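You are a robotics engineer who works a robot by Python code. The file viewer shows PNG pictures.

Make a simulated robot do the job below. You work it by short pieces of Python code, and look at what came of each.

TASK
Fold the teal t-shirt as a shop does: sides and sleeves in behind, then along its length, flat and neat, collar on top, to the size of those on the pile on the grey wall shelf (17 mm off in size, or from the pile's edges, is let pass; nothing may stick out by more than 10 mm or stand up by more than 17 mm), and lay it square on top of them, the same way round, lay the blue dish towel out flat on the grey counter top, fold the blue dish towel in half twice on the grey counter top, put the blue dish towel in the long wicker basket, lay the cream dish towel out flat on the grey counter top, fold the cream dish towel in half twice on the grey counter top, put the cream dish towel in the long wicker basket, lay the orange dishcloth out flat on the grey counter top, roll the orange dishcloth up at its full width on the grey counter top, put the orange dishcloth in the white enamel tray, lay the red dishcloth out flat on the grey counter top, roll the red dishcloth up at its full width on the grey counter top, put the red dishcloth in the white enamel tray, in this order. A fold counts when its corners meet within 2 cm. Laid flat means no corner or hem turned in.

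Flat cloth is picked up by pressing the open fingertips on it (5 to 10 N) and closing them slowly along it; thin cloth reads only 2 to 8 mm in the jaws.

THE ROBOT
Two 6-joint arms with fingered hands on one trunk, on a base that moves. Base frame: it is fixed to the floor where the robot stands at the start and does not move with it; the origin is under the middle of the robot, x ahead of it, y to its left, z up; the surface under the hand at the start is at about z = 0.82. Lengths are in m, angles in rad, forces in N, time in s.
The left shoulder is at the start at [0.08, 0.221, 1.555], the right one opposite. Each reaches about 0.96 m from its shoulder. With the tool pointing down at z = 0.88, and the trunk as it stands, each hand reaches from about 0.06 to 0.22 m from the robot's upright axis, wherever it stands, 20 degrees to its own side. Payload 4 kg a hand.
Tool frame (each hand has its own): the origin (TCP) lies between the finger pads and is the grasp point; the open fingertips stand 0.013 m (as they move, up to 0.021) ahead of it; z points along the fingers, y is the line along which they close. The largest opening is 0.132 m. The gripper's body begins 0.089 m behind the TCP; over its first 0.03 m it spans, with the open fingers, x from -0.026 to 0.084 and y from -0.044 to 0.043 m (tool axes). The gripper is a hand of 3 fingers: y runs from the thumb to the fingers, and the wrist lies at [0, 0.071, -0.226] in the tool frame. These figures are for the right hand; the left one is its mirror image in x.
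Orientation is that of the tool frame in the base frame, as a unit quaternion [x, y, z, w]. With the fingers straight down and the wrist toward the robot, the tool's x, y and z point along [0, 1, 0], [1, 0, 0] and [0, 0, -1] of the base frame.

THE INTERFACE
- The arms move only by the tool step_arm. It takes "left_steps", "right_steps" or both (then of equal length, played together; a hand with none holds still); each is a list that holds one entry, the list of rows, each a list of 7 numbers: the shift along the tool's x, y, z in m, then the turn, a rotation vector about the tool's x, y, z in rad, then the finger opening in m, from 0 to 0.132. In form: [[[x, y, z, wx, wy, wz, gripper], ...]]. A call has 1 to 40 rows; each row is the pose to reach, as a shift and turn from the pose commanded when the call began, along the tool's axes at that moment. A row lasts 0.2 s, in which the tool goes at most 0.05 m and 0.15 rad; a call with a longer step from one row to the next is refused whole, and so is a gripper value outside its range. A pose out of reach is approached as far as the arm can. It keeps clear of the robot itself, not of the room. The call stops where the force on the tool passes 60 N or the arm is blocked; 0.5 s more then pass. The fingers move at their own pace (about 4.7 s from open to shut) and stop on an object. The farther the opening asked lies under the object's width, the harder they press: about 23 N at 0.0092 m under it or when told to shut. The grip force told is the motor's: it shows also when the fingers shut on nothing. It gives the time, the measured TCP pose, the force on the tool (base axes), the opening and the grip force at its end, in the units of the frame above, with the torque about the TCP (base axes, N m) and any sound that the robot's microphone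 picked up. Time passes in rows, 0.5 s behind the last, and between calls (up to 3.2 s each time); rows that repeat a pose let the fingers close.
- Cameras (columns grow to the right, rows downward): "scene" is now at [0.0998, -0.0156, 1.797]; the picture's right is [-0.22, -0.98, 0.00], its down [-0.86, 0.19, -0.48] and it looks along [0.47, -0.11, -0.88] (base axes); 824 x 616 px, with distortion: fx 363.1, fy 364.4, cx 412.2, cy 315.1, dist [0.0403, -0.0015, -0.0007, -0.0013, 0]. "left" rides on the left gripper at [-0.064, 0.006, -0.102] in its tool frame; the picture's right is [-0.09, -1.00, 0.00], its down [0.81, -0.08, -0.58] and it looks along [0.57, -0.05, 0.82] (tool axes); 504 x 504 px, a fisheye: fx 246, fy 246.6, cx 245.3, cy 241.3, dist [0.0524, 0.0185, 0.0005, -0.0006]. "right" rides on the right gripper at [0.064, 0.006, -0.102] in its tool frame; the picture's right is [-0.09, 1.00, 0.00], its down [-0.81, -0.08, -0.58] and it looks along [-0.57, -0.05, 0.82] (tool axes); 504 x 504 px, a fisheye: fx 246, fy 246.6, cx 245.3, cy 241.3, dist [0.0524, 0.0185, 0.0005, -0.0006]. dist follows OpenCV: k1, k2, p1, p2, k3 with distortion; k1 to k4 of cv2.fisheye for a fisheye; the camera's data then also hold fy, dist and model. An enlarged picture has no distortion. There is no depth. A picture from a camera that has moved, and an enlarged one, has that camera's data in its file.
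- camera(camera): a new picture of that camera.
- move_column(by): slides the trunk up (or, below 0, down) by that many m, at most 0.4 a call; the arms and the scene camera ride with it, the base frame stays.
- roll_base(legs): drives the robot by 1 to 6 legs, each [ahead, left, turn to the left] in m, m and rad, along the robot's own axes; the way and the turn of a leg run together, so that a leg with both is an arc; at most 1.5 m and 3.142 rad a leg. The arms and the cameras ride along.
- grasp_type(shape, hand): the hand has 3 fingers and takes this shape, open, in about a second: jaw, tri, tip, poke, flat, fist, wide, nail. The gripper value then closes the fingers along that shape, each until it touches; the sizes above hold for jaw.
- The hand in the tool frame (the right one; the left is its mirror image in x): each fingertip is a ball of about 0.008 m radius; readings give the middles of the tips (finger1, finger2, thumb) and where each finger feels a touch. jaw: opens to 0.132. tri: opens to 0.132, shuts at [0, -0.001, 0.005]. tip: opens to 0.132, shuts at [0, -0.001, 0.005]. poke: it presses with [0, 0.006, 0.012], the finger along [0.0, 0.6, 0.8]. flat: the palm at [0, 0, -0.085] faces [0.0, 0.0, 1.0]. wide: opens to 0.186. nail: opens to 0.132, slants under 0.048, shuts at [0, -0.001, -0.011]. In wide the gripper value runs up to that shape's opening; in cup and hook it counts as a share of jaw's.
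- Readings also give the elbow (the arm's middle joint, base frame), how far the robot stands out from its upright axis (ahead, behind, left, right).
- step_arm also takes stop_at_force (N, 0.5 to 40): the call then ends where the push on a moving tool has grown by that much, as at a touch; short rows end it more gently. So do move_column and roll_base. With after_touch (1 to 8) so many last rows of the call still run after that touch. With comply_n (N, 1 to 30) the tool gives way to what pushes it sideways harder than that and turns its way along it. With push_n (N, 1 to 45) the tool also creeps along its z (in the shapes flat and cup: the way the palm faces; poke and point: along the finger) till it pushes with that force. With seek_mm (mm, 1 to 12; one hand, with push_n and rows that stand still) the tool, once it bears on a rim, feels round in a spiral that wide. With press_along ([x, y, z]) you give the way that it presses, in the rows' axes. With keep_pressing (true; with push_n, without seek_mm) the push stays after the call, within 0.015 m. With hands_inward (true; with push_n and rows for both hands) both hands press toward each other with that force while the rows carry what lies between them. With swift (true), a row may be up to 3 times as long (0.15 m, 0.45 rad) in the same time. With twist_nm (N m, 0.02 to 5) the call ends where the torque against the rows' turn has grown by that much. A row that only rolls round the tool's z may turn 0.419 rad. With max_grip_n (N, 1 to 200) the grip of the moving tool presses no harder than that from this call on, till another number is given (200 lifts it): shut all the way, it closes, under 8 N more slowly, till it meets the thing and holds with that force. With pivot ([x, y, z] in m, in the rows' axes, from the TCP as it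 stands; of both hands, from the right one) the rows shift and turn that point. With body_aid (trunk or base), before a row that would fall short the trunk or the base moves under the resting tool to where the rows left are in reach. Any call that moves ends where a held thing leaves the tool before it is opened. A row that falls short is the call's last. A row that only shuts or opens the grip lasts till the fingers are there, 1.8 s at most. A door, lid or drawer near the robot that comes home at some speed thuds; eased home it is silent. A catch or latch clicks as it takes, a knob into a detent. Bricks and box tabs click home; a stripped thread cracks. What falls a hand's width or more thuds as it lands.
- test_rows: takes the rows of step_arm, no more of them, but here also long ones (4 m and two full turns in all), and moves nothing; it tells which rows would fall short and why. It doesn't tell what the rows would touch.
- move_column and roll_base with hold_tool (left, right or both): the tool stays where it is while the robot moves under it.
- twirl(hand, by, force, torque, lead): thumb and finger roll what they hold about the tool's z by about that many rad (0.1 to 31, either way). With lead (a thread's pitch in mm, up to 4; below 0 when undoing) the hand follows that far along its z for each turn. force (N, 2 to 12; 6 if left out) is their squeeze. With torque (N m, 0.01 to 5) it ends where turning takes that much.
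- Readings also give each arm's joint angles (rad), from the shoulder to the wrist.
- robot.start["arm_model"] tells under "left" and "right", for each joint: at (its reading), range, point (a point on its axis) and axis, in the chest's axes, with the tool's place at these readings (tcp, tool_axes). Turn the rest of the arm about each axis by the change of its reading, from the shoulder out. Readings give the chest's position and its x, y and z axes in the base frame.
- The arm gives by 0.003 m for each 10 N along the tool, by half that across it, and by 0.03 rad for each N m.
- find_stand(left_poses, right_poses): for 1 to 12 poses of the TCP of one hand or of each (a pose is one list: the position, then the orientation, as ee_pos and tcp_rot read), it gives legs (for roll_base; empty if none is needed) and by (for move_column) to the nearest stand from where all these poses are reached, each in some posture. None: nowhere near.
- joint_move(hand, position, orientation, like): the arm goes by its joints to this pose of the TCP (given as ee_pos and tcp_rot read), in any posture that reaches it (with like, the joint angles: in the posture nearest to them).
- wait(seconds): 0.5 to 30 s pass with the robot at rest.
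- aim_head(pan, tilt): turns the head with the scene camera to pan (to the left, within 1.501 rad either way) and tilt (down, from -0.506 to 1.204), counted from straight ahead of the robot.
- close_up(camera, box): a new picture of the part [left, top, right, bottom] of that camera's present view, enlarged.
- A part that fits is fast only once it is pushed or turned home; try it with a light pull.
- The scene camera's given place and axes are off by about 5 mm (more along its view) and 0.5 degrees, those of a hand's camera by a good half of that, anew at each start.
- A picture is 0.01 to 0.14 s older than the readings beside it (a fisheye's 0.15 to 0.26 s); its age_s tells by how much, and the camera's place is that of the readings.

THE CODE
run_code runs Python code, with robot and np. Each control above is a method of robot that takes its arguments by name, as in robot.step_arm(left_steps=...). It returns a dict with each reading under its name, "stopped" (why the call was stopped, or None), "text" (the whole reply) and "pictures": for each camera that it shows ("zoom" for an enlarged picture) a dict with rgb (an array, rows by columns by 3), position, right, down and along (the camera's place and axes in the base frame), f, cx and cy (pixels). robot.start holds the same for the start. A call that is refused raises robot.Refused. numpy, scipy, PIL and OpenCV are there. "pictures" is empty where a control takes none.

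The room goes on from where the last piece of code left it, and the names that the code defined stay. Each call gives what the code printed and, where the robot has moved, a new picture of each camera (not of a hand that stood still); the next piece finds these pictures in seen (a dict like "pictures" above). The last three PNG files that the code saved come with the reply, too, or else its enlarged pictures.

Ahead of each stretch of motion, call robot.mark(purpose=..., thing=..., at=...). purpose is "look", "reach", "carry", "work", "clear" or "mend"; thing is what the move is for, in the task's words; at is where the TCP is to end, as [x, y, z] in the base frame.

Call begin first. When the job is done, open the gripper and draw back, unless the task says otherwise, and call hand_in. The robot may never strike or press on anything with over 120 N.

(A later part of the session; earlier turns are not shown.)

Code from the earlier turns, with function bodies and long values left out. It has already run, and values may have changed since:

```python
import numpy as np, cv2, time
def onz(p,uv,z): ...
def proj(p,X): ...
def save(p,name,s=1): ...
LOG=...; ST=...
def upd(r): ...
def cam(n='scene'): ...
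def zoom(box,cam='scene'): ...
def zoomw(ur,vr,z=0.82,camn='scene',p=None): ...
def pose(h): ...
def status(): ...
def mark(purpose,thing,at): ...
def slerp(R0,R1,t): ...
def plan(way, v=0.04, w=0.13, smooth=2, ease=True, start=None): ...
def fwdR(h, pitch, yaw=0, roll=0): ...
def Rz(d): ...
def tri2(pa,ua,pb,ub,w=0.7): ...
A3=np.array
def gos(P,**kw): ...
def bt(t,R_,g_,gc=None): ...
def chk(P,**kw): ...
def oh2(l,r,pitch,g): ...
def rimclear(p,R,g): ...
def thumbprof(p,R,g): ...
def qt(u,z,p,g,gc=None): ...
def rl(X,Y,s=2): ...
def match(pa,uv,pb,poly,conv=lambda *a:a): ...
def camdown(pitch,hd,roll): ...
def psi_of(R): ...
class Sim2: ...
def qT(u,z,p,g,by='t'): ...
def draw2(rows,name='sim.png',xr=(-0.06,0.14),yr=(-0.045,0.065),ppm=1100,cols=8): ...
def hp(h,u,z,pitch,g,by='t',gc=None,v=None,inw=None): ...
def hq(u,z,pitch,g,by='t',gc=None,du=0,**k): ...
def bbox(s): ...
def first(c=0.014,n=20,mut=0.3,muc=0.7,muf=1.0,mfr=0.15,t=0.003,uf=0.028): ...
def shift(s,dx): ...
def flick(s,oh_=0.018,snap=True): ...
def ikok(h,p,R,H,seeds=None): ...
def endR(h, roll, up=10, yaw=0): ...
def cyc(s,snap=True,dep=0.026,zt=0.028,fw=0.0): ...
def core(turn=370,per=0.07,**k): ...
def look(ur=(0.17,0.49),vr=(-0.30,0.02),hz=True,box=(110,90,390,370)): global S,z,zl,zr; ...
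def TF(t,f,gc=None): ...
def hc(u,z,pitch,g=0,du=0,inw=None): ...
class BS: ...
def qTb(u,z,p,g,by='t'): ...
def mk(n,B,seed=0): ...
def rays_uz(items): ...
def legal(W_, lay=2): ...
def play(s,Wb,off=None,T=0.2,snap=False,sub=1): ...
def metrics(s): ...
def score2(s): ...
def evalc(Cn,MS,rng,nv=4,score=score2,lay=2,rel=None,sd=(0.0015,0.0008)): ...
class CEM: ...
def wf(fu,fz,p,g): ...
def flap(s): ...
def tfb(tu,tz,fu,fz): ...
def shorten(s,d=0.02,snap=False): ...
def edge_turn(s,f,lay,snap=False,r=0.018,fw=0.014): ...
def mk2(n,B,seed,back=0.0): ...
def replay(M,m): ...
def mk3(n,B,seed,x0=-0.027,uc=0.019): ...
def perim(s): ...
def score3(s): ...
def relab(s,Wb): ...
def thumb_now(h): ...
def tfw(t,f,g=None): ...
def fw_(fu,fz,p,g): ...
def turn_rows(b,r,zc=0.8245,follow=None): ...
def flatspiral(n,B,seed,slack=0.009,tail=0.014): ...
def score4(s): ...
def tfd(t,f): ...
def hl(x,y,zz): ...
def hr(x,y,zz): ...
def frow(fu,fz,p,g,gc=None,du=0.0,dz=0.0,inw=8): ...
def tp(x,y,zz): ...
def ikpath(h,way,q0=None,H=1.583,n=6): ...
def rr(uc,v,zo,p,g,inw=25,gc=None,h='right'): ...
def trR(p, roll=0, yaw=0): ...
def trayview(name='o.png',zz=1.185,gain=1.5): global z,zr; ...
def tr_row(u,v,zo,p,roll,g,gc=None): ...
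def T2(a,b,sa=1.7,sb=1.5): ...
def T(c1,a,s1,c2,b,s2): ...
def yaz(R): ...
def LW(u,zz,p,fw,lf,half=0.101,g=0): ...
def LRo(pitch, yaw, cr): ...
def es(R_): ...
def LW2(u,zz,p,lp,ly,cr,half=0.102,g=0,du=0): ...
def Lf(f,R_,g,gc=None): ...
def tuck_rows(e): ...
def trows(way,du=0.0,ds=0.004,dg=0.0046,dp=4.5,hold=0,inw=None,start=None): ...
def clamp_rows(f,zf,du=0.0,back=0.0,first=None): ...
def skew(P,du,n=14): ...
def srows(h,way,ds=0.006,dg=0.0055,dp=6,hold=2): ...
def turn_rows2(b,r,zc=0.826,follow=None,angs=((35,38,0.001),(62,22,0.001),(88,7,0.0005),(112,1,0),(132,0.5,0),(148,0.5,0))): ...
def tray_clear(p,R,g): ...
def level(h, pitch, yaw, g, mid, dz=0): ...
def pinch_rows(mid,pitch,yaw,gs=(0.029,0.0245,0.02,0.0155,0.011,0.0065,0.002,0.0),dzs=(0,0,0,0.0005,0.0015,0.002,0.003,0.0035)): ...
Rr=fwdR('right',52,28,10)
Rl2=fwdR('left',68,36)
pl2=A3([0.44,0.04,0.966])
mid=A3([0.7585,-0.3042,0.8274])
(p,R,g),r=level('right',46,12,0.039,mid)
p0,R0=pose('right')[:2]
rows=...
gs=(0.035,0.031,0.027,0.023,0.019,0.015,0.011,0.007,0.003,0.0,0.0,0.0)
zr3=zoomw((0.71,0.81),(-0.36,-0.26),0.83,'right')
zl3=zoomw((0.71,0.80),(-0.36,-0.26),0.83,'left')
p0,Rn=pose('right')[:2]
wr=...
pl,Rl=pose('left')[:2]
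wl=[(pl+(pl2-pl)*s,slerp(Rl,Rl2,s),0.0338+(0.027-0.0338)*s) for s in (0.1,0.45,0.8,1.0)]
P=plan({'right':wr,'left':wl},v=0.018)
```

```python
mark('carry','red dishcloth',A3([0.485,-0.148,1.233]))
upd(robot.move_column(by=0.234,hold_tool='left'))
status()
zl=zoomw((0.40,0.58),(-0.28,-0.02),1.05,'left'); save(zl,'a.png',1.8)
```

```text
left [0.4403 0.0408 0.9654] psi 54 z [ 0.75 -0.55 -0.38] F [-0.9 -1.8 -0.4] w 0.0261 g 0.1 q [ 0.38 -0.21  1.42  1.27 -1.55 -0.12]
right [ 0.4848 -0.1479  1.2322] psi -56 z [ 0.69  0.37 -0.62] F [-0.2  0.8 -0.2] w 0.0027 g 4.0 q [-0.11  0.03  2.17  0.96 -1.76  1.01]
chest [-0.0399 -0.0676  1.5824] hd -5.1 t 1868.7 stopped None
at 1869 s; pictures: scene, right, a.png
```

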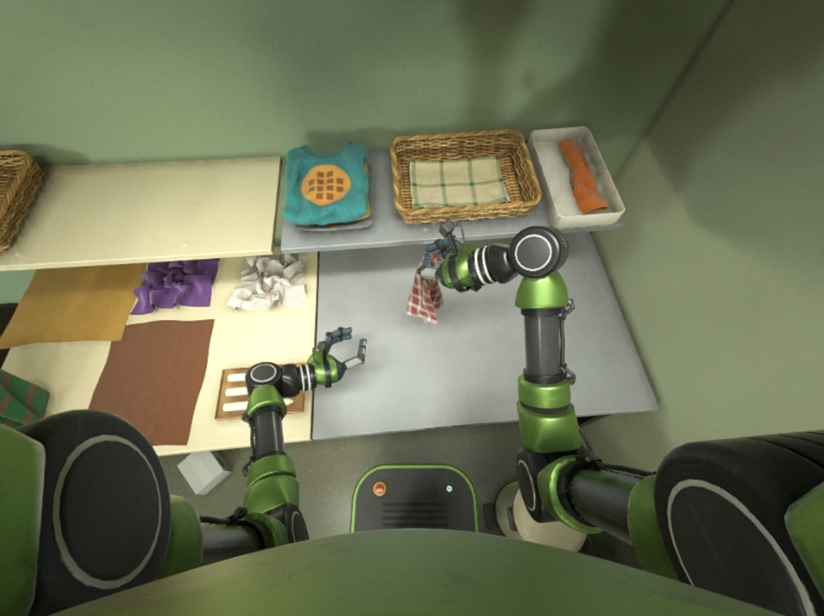

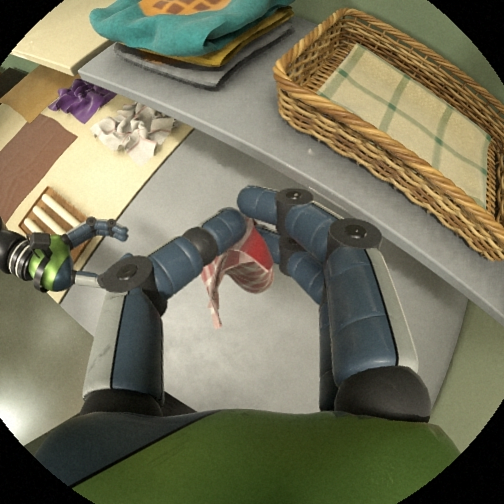

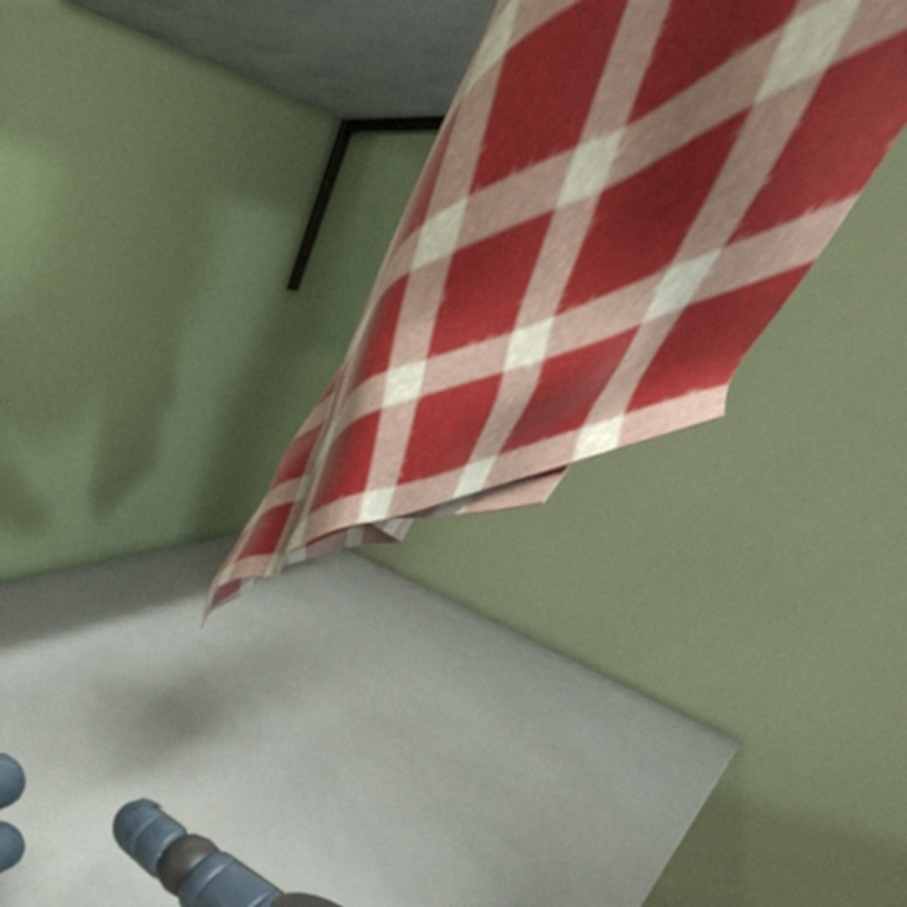

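```python
zs=zoom([392,235,472,335],'scene'); save(zs,'b.png',1.3)
zr=zoom([170,195,310,335],'right'); save(zr,'c.png',1.8)
l_=cam('left'); save(l_,'a.png',1.6)
```

```text
at 1871 s; pictures: b.png, c.png, a.png
```

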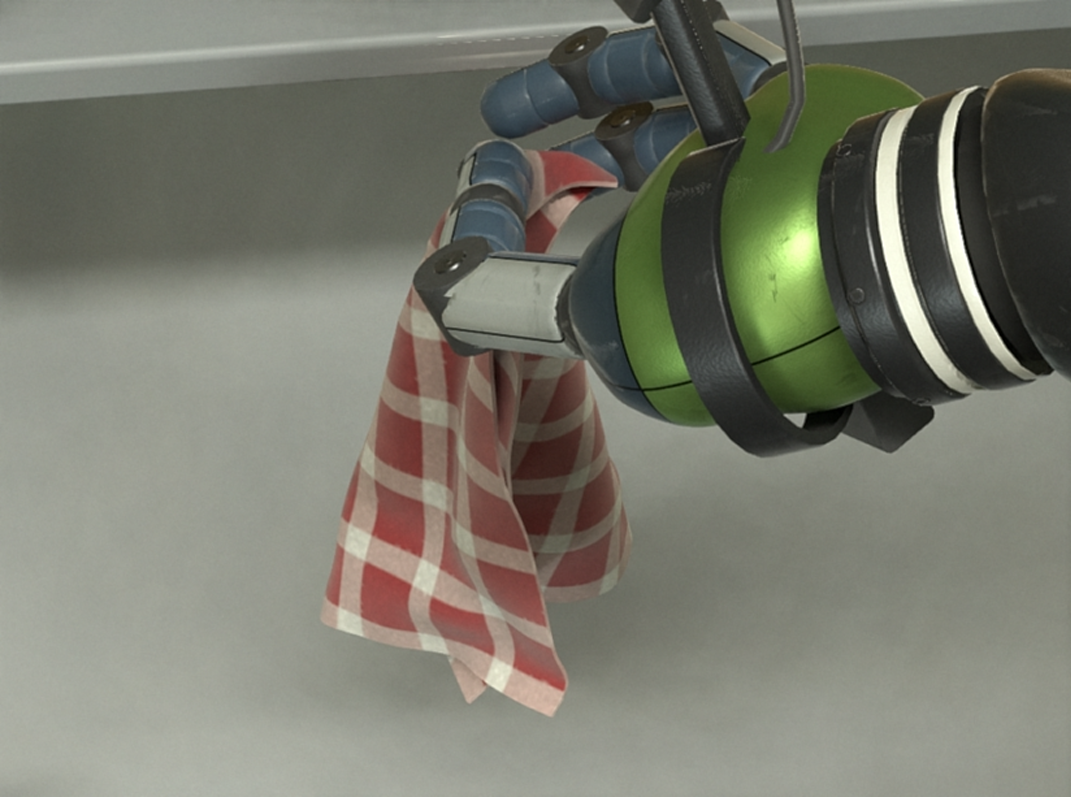

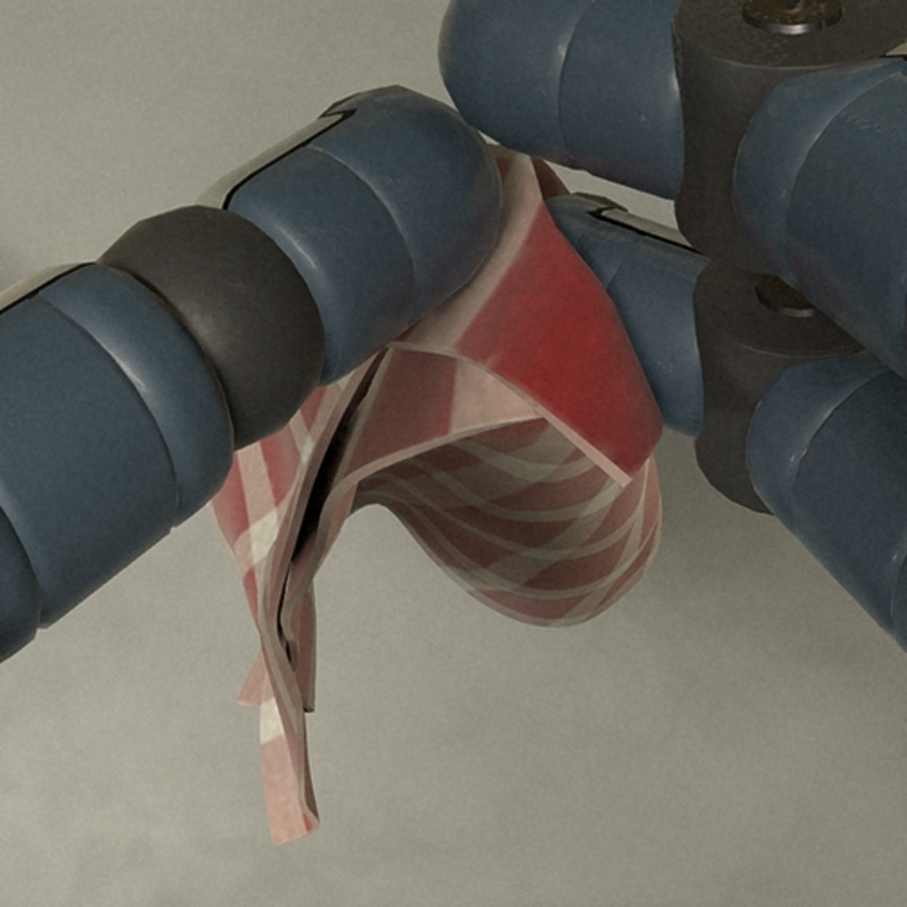

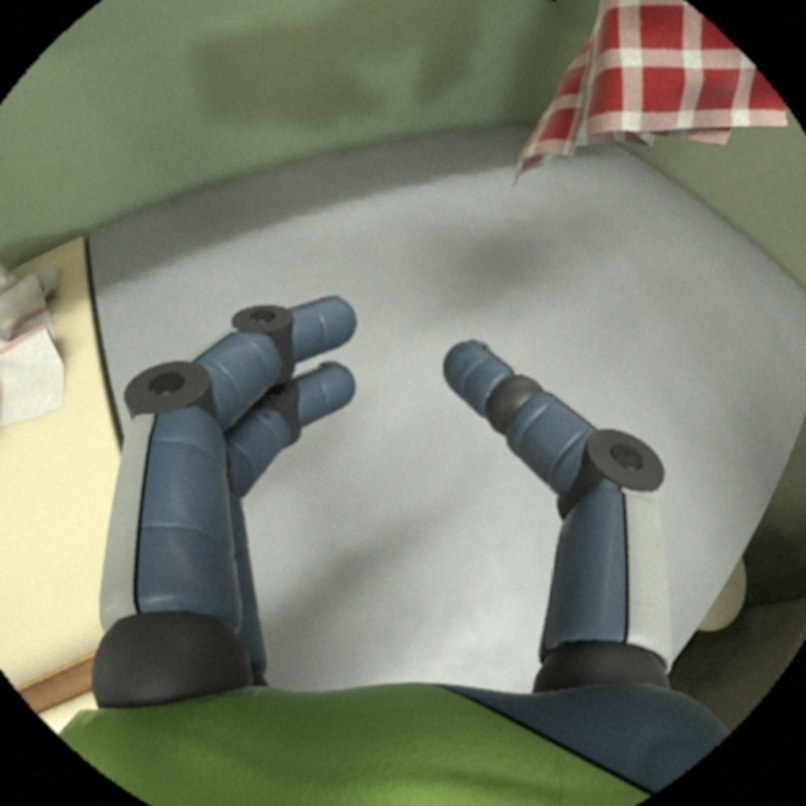

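```python
print('c1'); c1=T(zl,(724,415),1.8,zs,(553,716),1.3); T(zl,(724,415),1.8,zr,(277,844),1.8); T(zr,(277,844),1.8,zs,(553,716),1.3)
print('c1 up'); T(zl,(727,384),1.8,zs,(565,693),1.3); T(zl,(727,384),1.8,zr,(318,828),1.8)
print('w hem'); T(zl,(618,447),1.8,zs,(503,691),1.3); T(zl,(618,447),1.8,zr,(260,744),1.8)
print('w2 hem'); T(zl,(484,490),1.8,zs,(443,654),1.3)
print('side'); T(zl,(815,262),1.8,zs,(552,640),1.3); T(zl,(861,195),1.8,zs,(547,615),1.3)
print('c2'); T(zl,(545,503),1.8,zr,(314,712),1.8)
print('white'); T(zl,(203,626),1.8,zs,(470,703),1.3)
```

```text
c1
[ 0.4171 -0.1588  1.0529] 0.005
[ 0.4167 -0.1555  1.0523] 0.0044
[ 0.4199 -0.1562  1.0562] 0.0031
c1 up
[ 0.4227 -0.1627  1.0575] 0.0042
[ 0.4227 -0.1607  1.057 ] 0.005
w hem
[ 0.4302 -0.1461  1.0442] 0.0058
[ 0.4294 -0.1428  1.0437] 0.0044
w2 hem
[ 0.4503 -0.1308  1.0301] 0.007
side
[ 0.4283 -0.1592  1.0766] 0.0072
[ 0.4312 -0.158   1.0851] 0.0084
c2
[ 0.4368 -0.1483  1.0282] 0.0085
white
[ 0.5189 -0.1325  0.9375] 0.0491
at 1871 s; pictures: none, as the robot has not moved
```

```python
pr,Rr0=pose('right')[:2]; c1=A3([0.418,-0.157,1.053])
for dy,V in ((-45,-0.12),(-55,-0.12),(-55,-0.15),(-65,-0.15),(-65,-0.19)):
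    p1=A3([0.485,V,1.232]); R1=Rz(dy)@Rr0
    cc=p1+Rz(dy)@(c1-pr); hd=44+dy
    Rl=fwdR('left',70,-hd); pre=cc-0.045*Rl[:,2]+A3([0,0,0.008])
    P=plan({'right':[(p1,R1,0.0)],'left':[(pre,Rl,0.027)]},v=0.03,w=0.07)
    print(dy,V,cc.round(3)); print(chk(P))
```

```text
-45 -0.12 [ 0.431 -0.079  1.053]
 chk right n 14 err 0.0000 [] jmargin 0.27 dq 0.09 clear 0.093 fknuckle/basket@0 q [-0.59 -0.02  2.24  0.06 -1.24  1.87]
 chk left n 14 err 0.0001 [] jmargin 0.42 dq 1.03 clear 0.135 fknuckle/counter@0 q [-0.8  -0.49  1.93 -0.75 -0.2   2.58]
 arms apart 0.087 cam/palm@13

-55 -0.12 [ 0.439 -0.07   1.053]
 chk right n 16 err 0.0000 [] jmargin 0.27 dq 0.10 clear 0.093 fknuckle/basket@0 q [-0.67  0.02  2.19 -0.16 -1.24  2.09]
 chk left n 16 err 0.0001 [] jmargin 0.48 dq 0.11 clear 0.135 fknuckle/counter@0 q [-0.5  -0.53  1.96  1.18 -0.35  0.56]
 arms apart 0.088 cam/palm@15

-55 -0.15 [ 0.439 -0.1    1.053]
 chk right n 16 err 0.0001 [] jmargin 0.27 dq 0.09 clear 0.093 fknuckle/basket@0 q [-0.6  -0.02  2.23 -0.09 -1.24  2.02]
 chk left n 16 err 0.0001 [] jmargin 0.48 dq 0.18 clear 0.135 fknuckle/counter@0 q [-0.63 -0.48  1.93  0.93 -0.25  0.83]
 arms apart 0.088 cam/palm@15

-65 -0.15 [ 0.449 -0.093  1.053]
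 chk right n 19 err 0.0001 [] jmargin 0.27 dq 0.09 clear 0.090 tknuckle/shelf@18 q [-0.67  0.03  2.17 -0.3  -1.27  2.23]
 chk left n 19 err 0.0001 [] jmargin 0.47 dq 0.06 clear 0.134 fknuckle/counter@0 q [-0.34 -0.47  1.92  1.29 -0.67  0.38]
 arms apart 0.088 cam/palm@18

-65 -0.19 [ 0.449 -0.133  1.053]
 chk right n 19 err 0.0001 [] jmargin 0.26 dq 0.08 clear 0.090 tknuckle/shelf@18 q [-0.57 -0.02  2.23 -0.22 -1.26  2.15]
 chk left n 19 err 0.0000 [] jmargin 0.48 dq 0.07 clear 0.134 fknuckle/counter@0 q [-0.51 -0.42  1.89  1.2  -0.52  0.5 ]
 arms apart 0.088 cam/palm@18
at 1871 s; pictures: none, as the robot has not moved
```

```python
dy=-62; p1=A3([0.485,-0.148,1.232]); R1=Rz(dy)@Rr0
cc=p1+Rz(dy)@(c1-pr); hd=44+dy
Rl=fwdR('left',70,-hd); pre=cc-0.055*Rl[:,2]+A3([0,0,0.006])
P=plan({'right':[(p1,R1,0.0)],'left':[(pre,Rl,0.027)]},v=0.03,w=0.07)
P['right']+= [P['right'][-1]]*2; P['left']+=[P['left'][-1]]*2
mark('reach','red dishcloth',cc)
gos(P); print(cc)
zl=zoom([140,90,350,300],'left'); save(zl,'a.png',1.8)
zr=zoom([170,195,310,335],'right'); save(zr,'b.png',1.8)
```

```text
chk right n 20 err 0.0001 [] jmargin 0.27 dq 0.09 clear 0.092 tknuckle/shelf@17 q [-0.65  0.02  2.19 -0.25 -1.26  2.18]
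 chk left n 20 err 0.0000 [] jmargin 0.48 dq 0.08 clear 0.135 fknuckle/counter@0 q [-0.42 -0.51  1.95  1.27 -0.54  0.43]
 arms apart 0.092 cam/palm@17
left [ 0.3961 -0.0775  1.0774] psi 72 z [ 0.89 -0.29 -0.34] F [-1.2 -1.5  0.3] w 0.0261 g 0.0 q [-0.43 -0.52  1.96  1.27 -0.53  0.42]
right [ 0.4848 -0.148   1.2328] psi -117 z [ 0.65 -0.44 -0.62] F [-3.   1.7 -2.8] w 0.0027 g 4.2 q [-0.66  0.01  2.2  -0.25 -1.27  2.17]
chest [-0.0405 -0.0672  1.5824] hd -5.1 t 1875.2 stopped None
[ 0.4456 -0.0932  1.0528]
at 1876 s; pictures: scene, right, left, a.png, b.png
```

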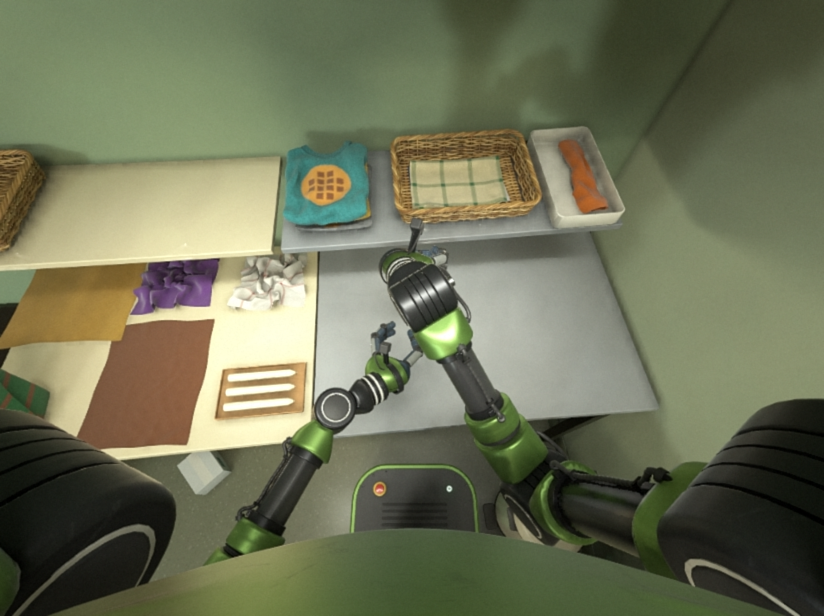

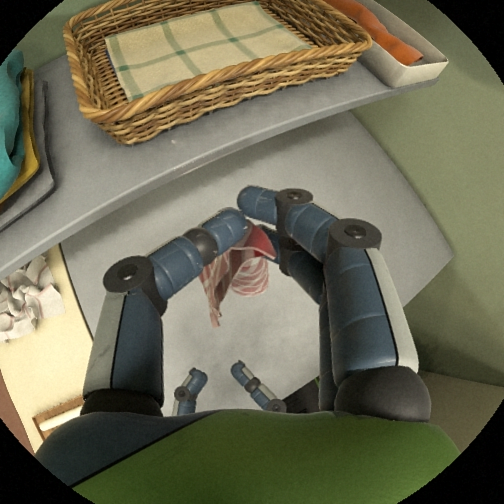

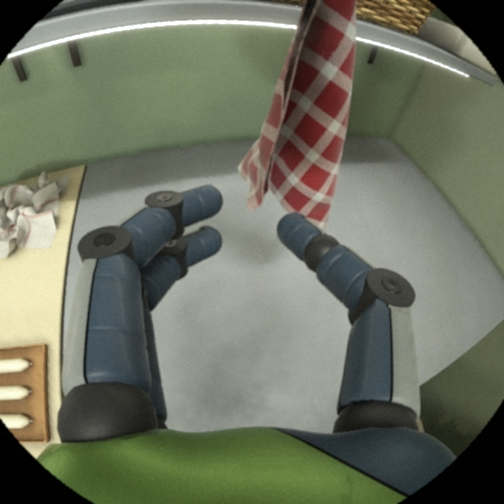

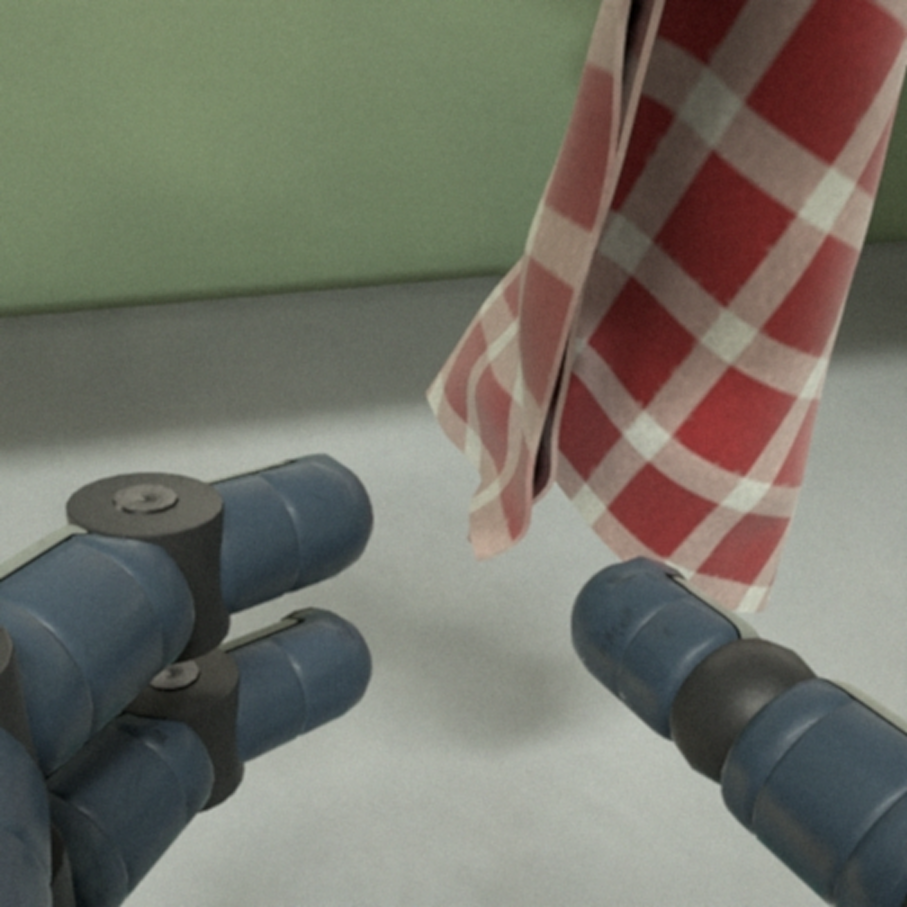

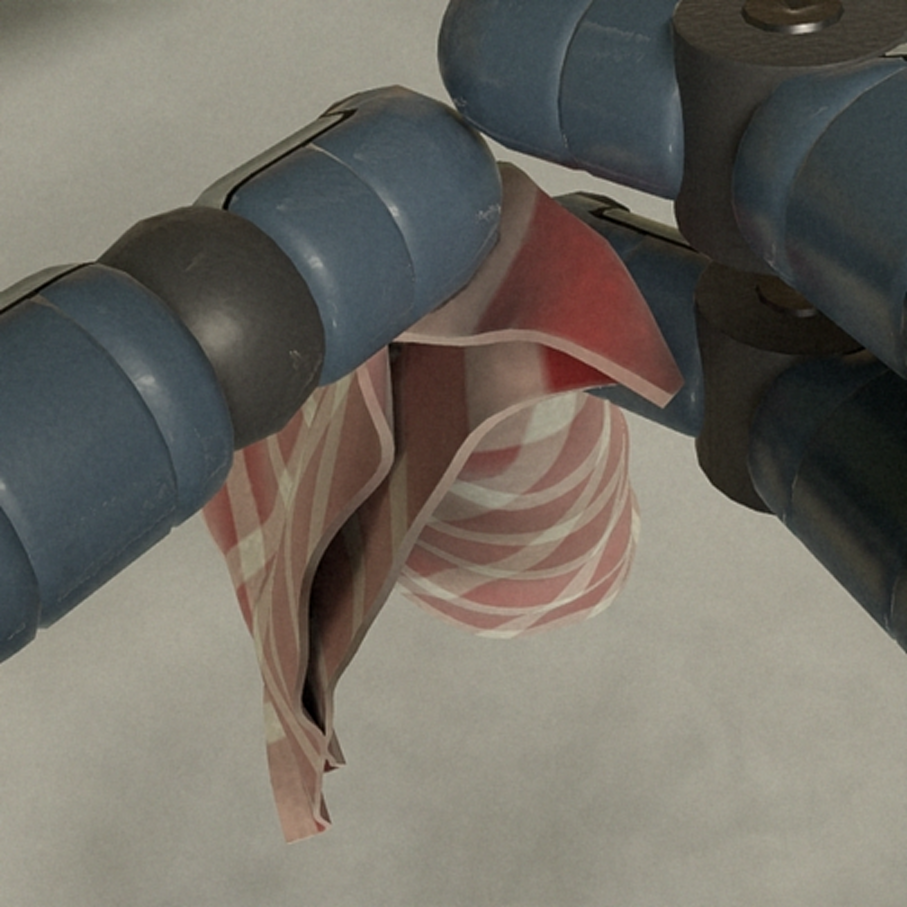

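```python
zl=zoom([222,140,302,220],'left'); save(zl,'a.png',1.8)
zr=zoom([185,275,245,335],'right'); save(zr,'b.png',1.8)
```

```text
at 1876 s; pictures: a.png, b.png
```

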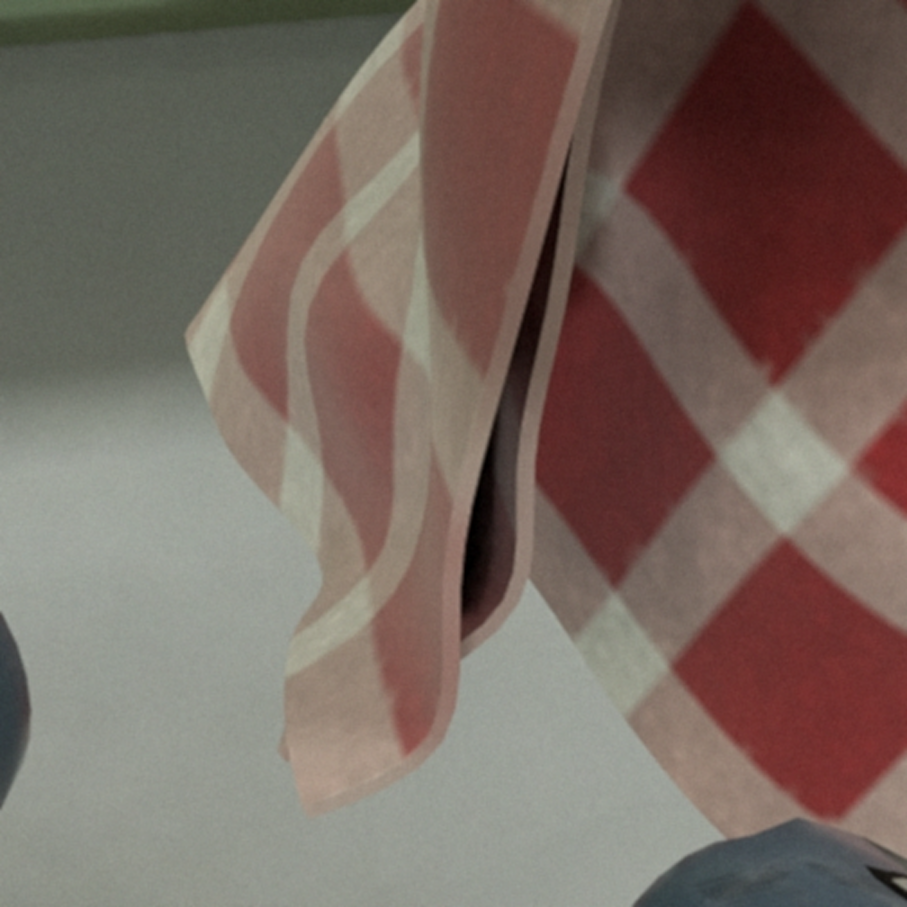

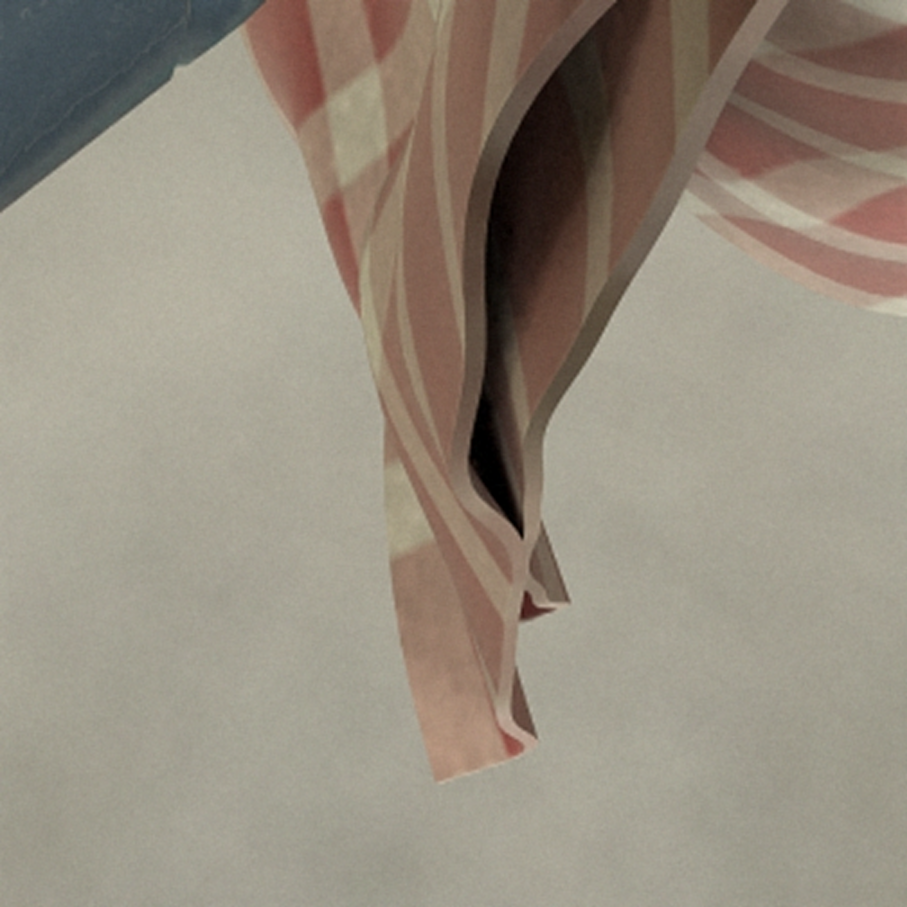

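```python
pl,Rl=pose('left')[:2]
for n,a,b in [('c1',(310,815),(438,783)),('kink',(438,745),(535,745)),('white hem',(287,678),(390,562)),('stripe lo',(462,510),(515,615)),('stripe hi',(493,380),(522,580)),('h2 kink',(520,590),(568,603)),('c2',(285,760),(480,640))]:
    r=tri2(zl,(a[0]/1.8,a[1]/1.8),zr,(b[0]/1.8,b[1]/1.8),w=0.9); X=A3(r[0]); print(n,X.round(4),round(r[1],4),'tool',(Rl.T@(X-pl)).round(4))
print(Rl.round(2)); print(robot.start['pictures']['left']['position'] if 'pictures' in robot.start else '')
for t in ([-0.012,0.0215,0.005],[0.012,0.0215,0.005],[0,-0.0225,0.004]): print(np.round(A3(proj(seen['left'],pl+Rl@A3(t))),1))
```

```text
c1 [ 0.4445 -0.099   1.0333] 0.0044 tool [ 0.0235 -0.0055  0.0645]
kink [ 0.4432 -0.1074  1.0401] 0.0038 tool [ 0.0166 -0.0139  0.0635]
white hem [ 0.4631 -0.1034  1.0278] 0.0039 tool [ 0.0222 -0.0039  0.0843]
stripe lo [ 0.4536 -0.111   1.052 ] 0.003 tool [ 0.0017 -0.014   0.0698]
stripe hi [ 0.4559 -0.1126  1.061 ] 0.0023 tool [-0.0077 -0.0148  0.0692]
h2 kink [ 0.4517 -0.1157  1.0454] 0.0039 tool [ 0.008  -0.0191  0.0717]
c2 [ 0.4557 -0.1018  1.0264] 0.0025 tool [ 0.026  -0.0047  0.0777]
[[-0.32  0.31  0.89]
 [ 0.11  0.95 -0.29]
 [-0.94  0.   -0.34]]
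[0.4403 0.1563 1.0368]
[418.6 219.6]
[399.4 251.4]
[462.1 258.4]
at 1876 s; pictures: none, as the robot has not moved
```

```python
tgt_th=pl+Rl@A3([0.010,-0.0245,0.054])
w=bt(tgt_th,Rl,0.027)
P=plan({'left':[w]},v=0.016)
mark('reach','red dishcloth',w[0])
gos(P)
zl=zoom([240,150,340,250],'left')
zr=zoom([185,275,255,345],'right')
import cv2
def circ(zz,h,s,name):
    p_,R_=pose(h)[:2]; img=np.ascontiguousarray(zz['rgb']).copy(); img=cv2.resize(img,None,fx=s,fy=s,interpolation=cv2.INTER_CUBIC)
    ft=LOG[-1][h+'_fingertips'] if h+'_fingertips' in LOG[-1] else ST[h+'_fingertips']
    for t in ft:
        X=p_+R_@A3(t); uv=A3(proj(zz,X)).ravel(); uv2=A3(proj(zz,X+R_[:,1]*0.008)).ravel()
        cv2.circle(img,(int(uv[0]*s),int(uv[1]*s)),int(np.linalg.norm(uv2-uv)*s),(0,255,0),1)
    from PIL import Image; Image.fromarray(img).save(name)
circ(zl,'left',1.8,'a.png'); circ(zr,'left',1.8,'b.png')
```

```text
chk left n 6 err 0.0001 [] jmargin 0.63 dq 0.04 clear 0.139 fknuckle/shelf@5 q [-0.4  -0.38  1.79  1.32 -0.56  0.35]
 arms apart 0.091 cam/palm@1
left [ 0.437  -0.0929  1.0512] psi 72 z [ 0.89 -0.29 -0.34] F [-1.2 -1.5  0.3] w 0.0261 g 0.1 q [-0.4  -0.39  1.8   1.32 -0.56  0.35]
right [ 0.4851 -0.148   1.2328] psi -117 z [ 0.65 -0.44 -0.62] F [-2.8  1.3 -2.6] w 0.0027 g 4.0 q [-0.66  0.01  2.2  -0.25 -1.27  2.17]
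chest [-0.0403 -0.0674  1.5824] hd -5.1 t 1877.3 stopped None
at 1877 s; pictures: scene, left, a.png, b.png
```

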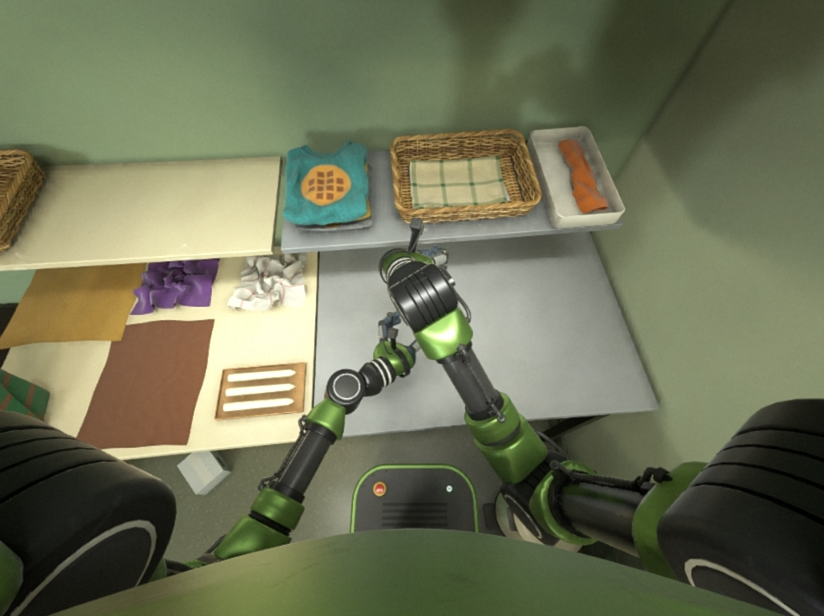

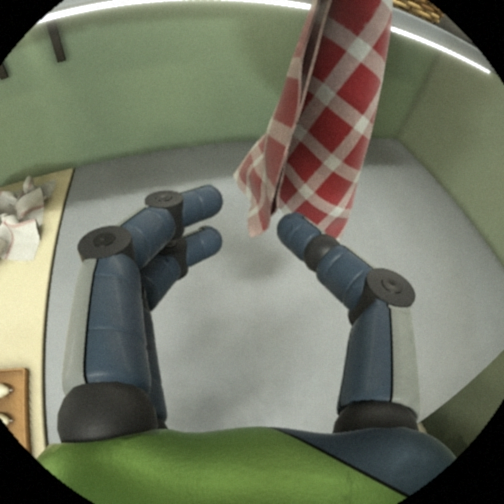

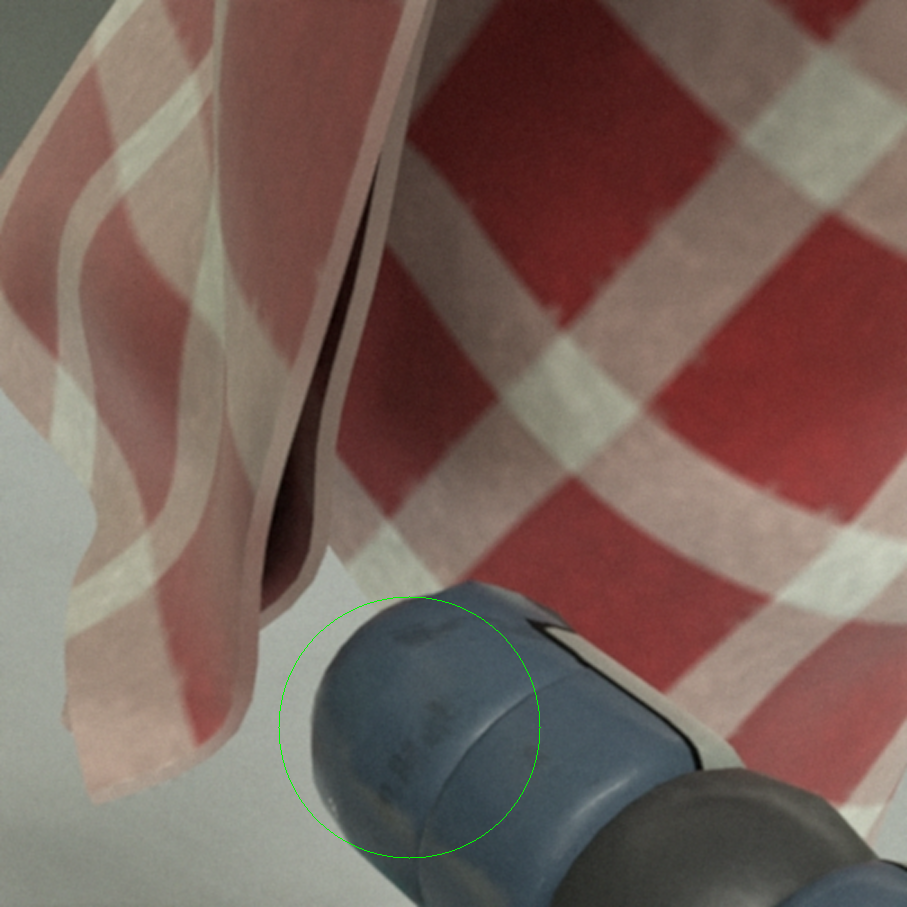

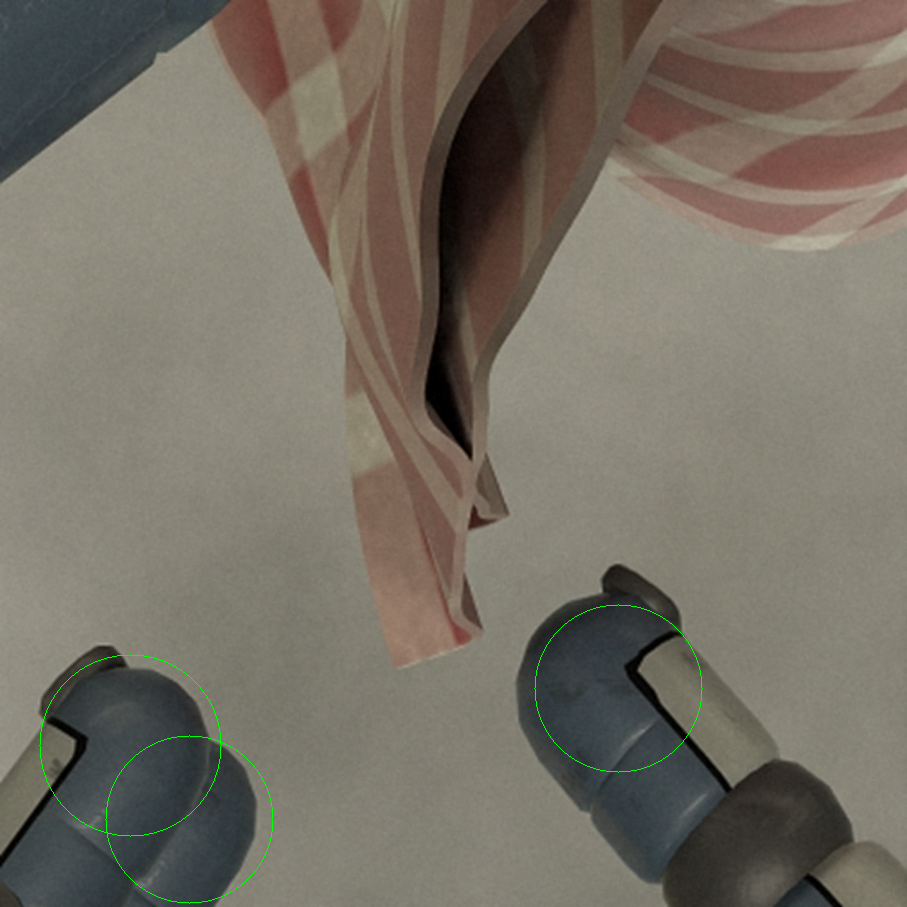

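```python
pl,Rl=pose('left')[:2]
for n,a,b in [('c1',(95,803),(396,668)),('kink',(240,728),(482,634)),('white hem',(67,640),(353,480)),('stripe lo',(263,492),(463,528)),('h2 kink',(322,560),(508,514))]:
    r=tri2(zl,(a[0]/1.8,a[1]/1.8),zr,(b[0]/1.8,b[1]/1.8),w=0.5); X=A3(r[0]); print(n,X.round(4),round(r[1],4),'tool',(Rl.T@(X-pl)).round(4))
r=tri2(zl,(441/1.8,728/1.8),zr,(602/1.8,680/1.8),w=0.5); print('thumb',(Rl.T@(A3(r[0])-pl)).round(4),r[1], ST['left_fingertips'])
```

```text
c1 [ 0.4447 -0.0986  1.0329] 0.0041 tool [ 0.0141 -0.003   0.0147]
kink [ 0.4433 -0.1076  1.0404] 0.0036 tool [ 0.0065 -0.012   0.0136]
white hem [ 0.4632 -0.103   1.0272] 0.0036 tool [ 0.013  -0.0014  0.0345]
stripe lo [ 0.4532 -0.1111  1.0515] 0.0029 tool [-0.0075 -0.0122  0.0196]
h2 kink [ 0.4519 -0.1155  1.0457] 0.0037 tool [-0.0021 -0.0169  0.0217]
thumb [-0.0003 -0.0226  0.0044] 0.003457246609171959 [[-0.0117, 0.0218, 0.006], [0.0124, 0.0207, 0.005], [0.0001, -0.0224, 0.004]]
at 1877 s; pictures: none, as the robot has not moved
```

```python
pl0,Rl0=pl.copy(),Rl.copy()
def thp(x,y,z,g=0.027): return bt(pl0+Rl0@A3([x,y,z]),Rl0,g)
rows=[thp(0.003,-0.0225,0.010),thp(0.005,-0.021,0.0145),thp(0.005,-0.0165,0.016),thp(0.005,-0.012,0.0165),thp(0.005,-0.008,0.017)]
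gos({'left':rows})
zl=zoom([220,150,320,250],'left'); zr=zoom([180,270,250,340],'right')
circ(zl,'left',1.8,'a.png'); circ(zr,'left',1.8,'b.png')
```

```text
chk left n 5 err 0.0001 [] jmargin 0.79 dq 0.03 clear 0.131 fknuckle/shelf@4 q [-0.33 -0.35  1.74  1.36 -0.62  0.29]
 arms apart 0.099 cam/palm@0
left [ 0.4519 -0.0824  1.0426] psi 72 z [ 0.89 -0.29 -0.34] F [-1.4 -1.6  0.1] w 0.0261 g 0.0 q [-0.33 -0.36  1.75  1.36 -0.62  0.3 ]
right [ 0.4851 -0.1481  1.2327] psi -117 z [ 0.65 -0.44 -0.62] F [-2.7  1.2 -2.6] w 0.0027 g 4.4 q [-0.66  0.01  2.2  -0.25 -1.27  2.17]
chest [-0.0402 -0.0674  1.5824] hd -5.1 t 1878.8 stopped None
at 1879 s; pictures: scene, left, a.png, b.png
```

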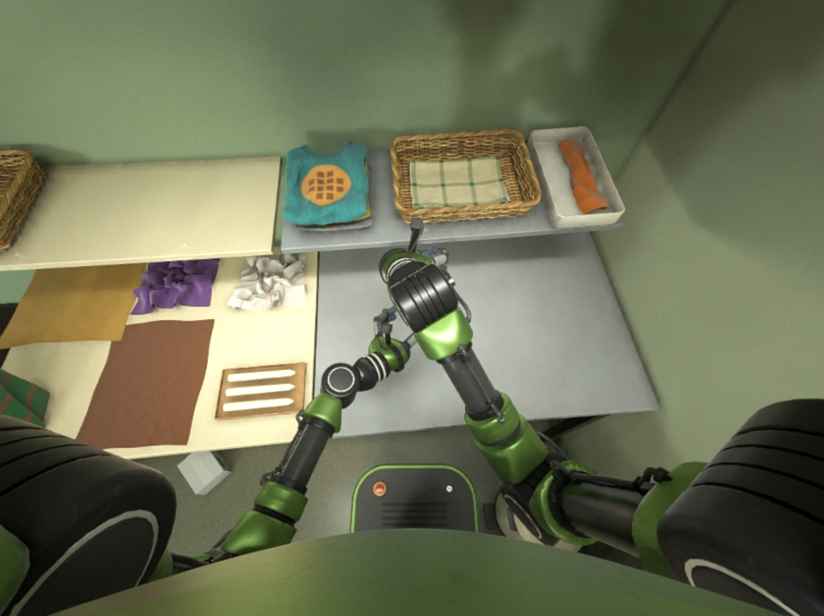

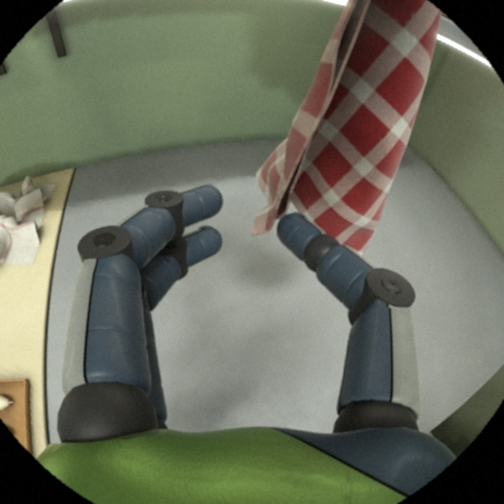

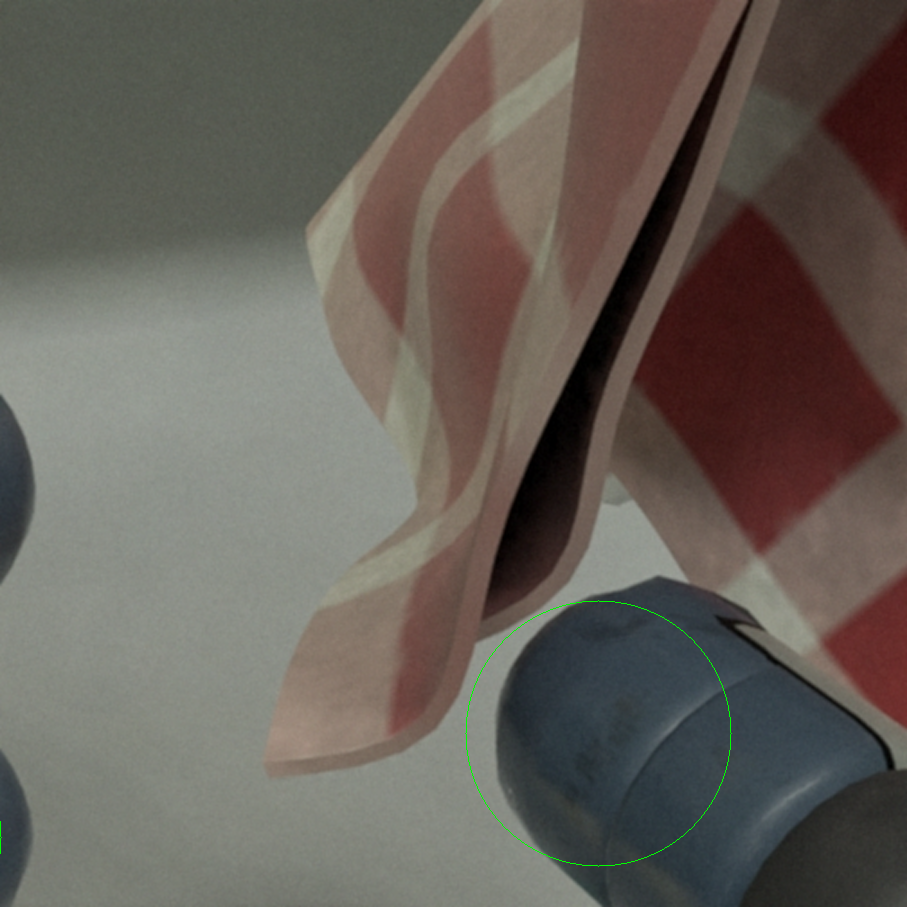

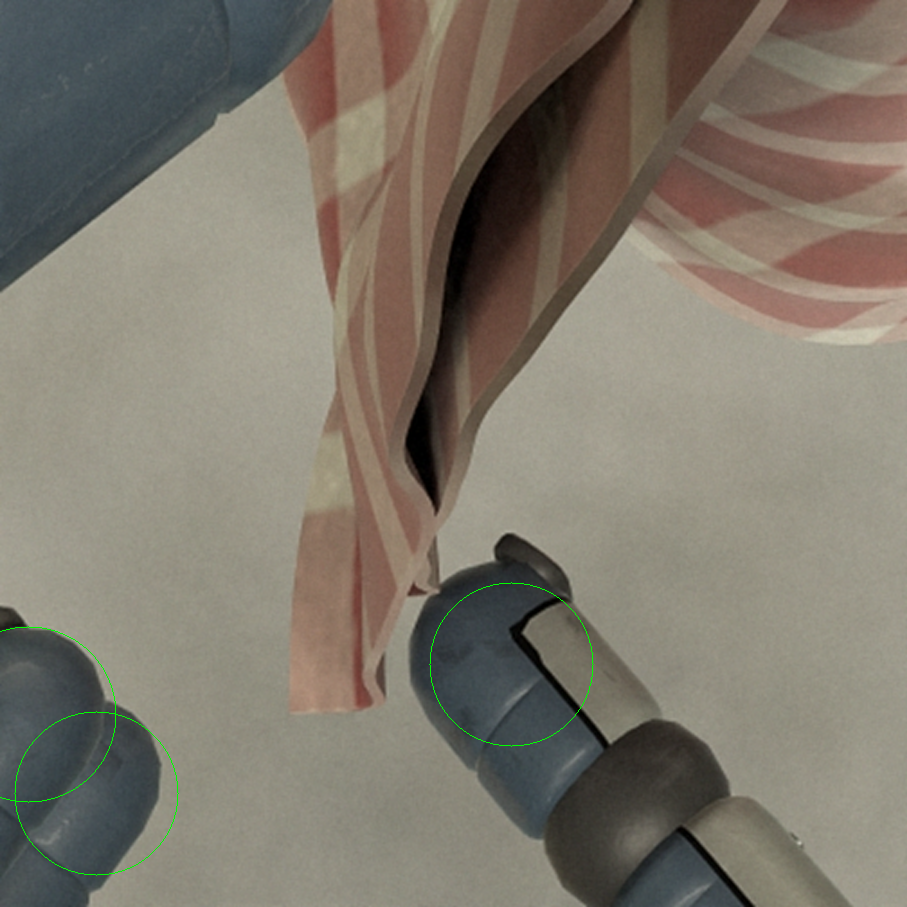

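```python
rows=[thp(0.008,-0.007,0.0155),thp(0.010,-0.003,0.014),thp(0.010,0.002,0.0135),thp(0.010,0.007,0.013),thp(0.010,0.011,0.0125)]
gos({'left':rows})
zl=zoom([225,150,335,260],'left'); zr=zoom([170,270,245,345],'right')
circ(zl,'left',1.8,'a.png'); circ(zr,'left',1.8,'b.png')
```

```text
chk left n 5 err 0.0001 [] jmargin 0.78 dq 0.02 clear 0.132 fknuckle/shelf@4 q [-0.25 -0.37  1.74  1.39 -0.69  0.24]
 arms apart 0.107 cam/palm@0
left [ 0.4518 -0.0631  1.0389] psi 72 z [ 0.9  -0.29 -0.34] F [-1.2 -1.6  0.2] w 0.0261 g 0.1 q [-0.26 -0.38  1.75  1.4  -0.68  0.24]
right [ 0.485  -0.148   1.2328] psi -117 z [ 0.65 -0.44 -0.62] F [-2.2  1.1 -2.8] w 0.0027 g 4.2 q [-0.66  0.01  2.2  -0.25 -1.27  2.17]
chest [-0.0404 -0.0672  1.5824] hd -5.1 t 1880.4 stopped None
at 1880 s; pictures: scene, left, a.png, b.png
```

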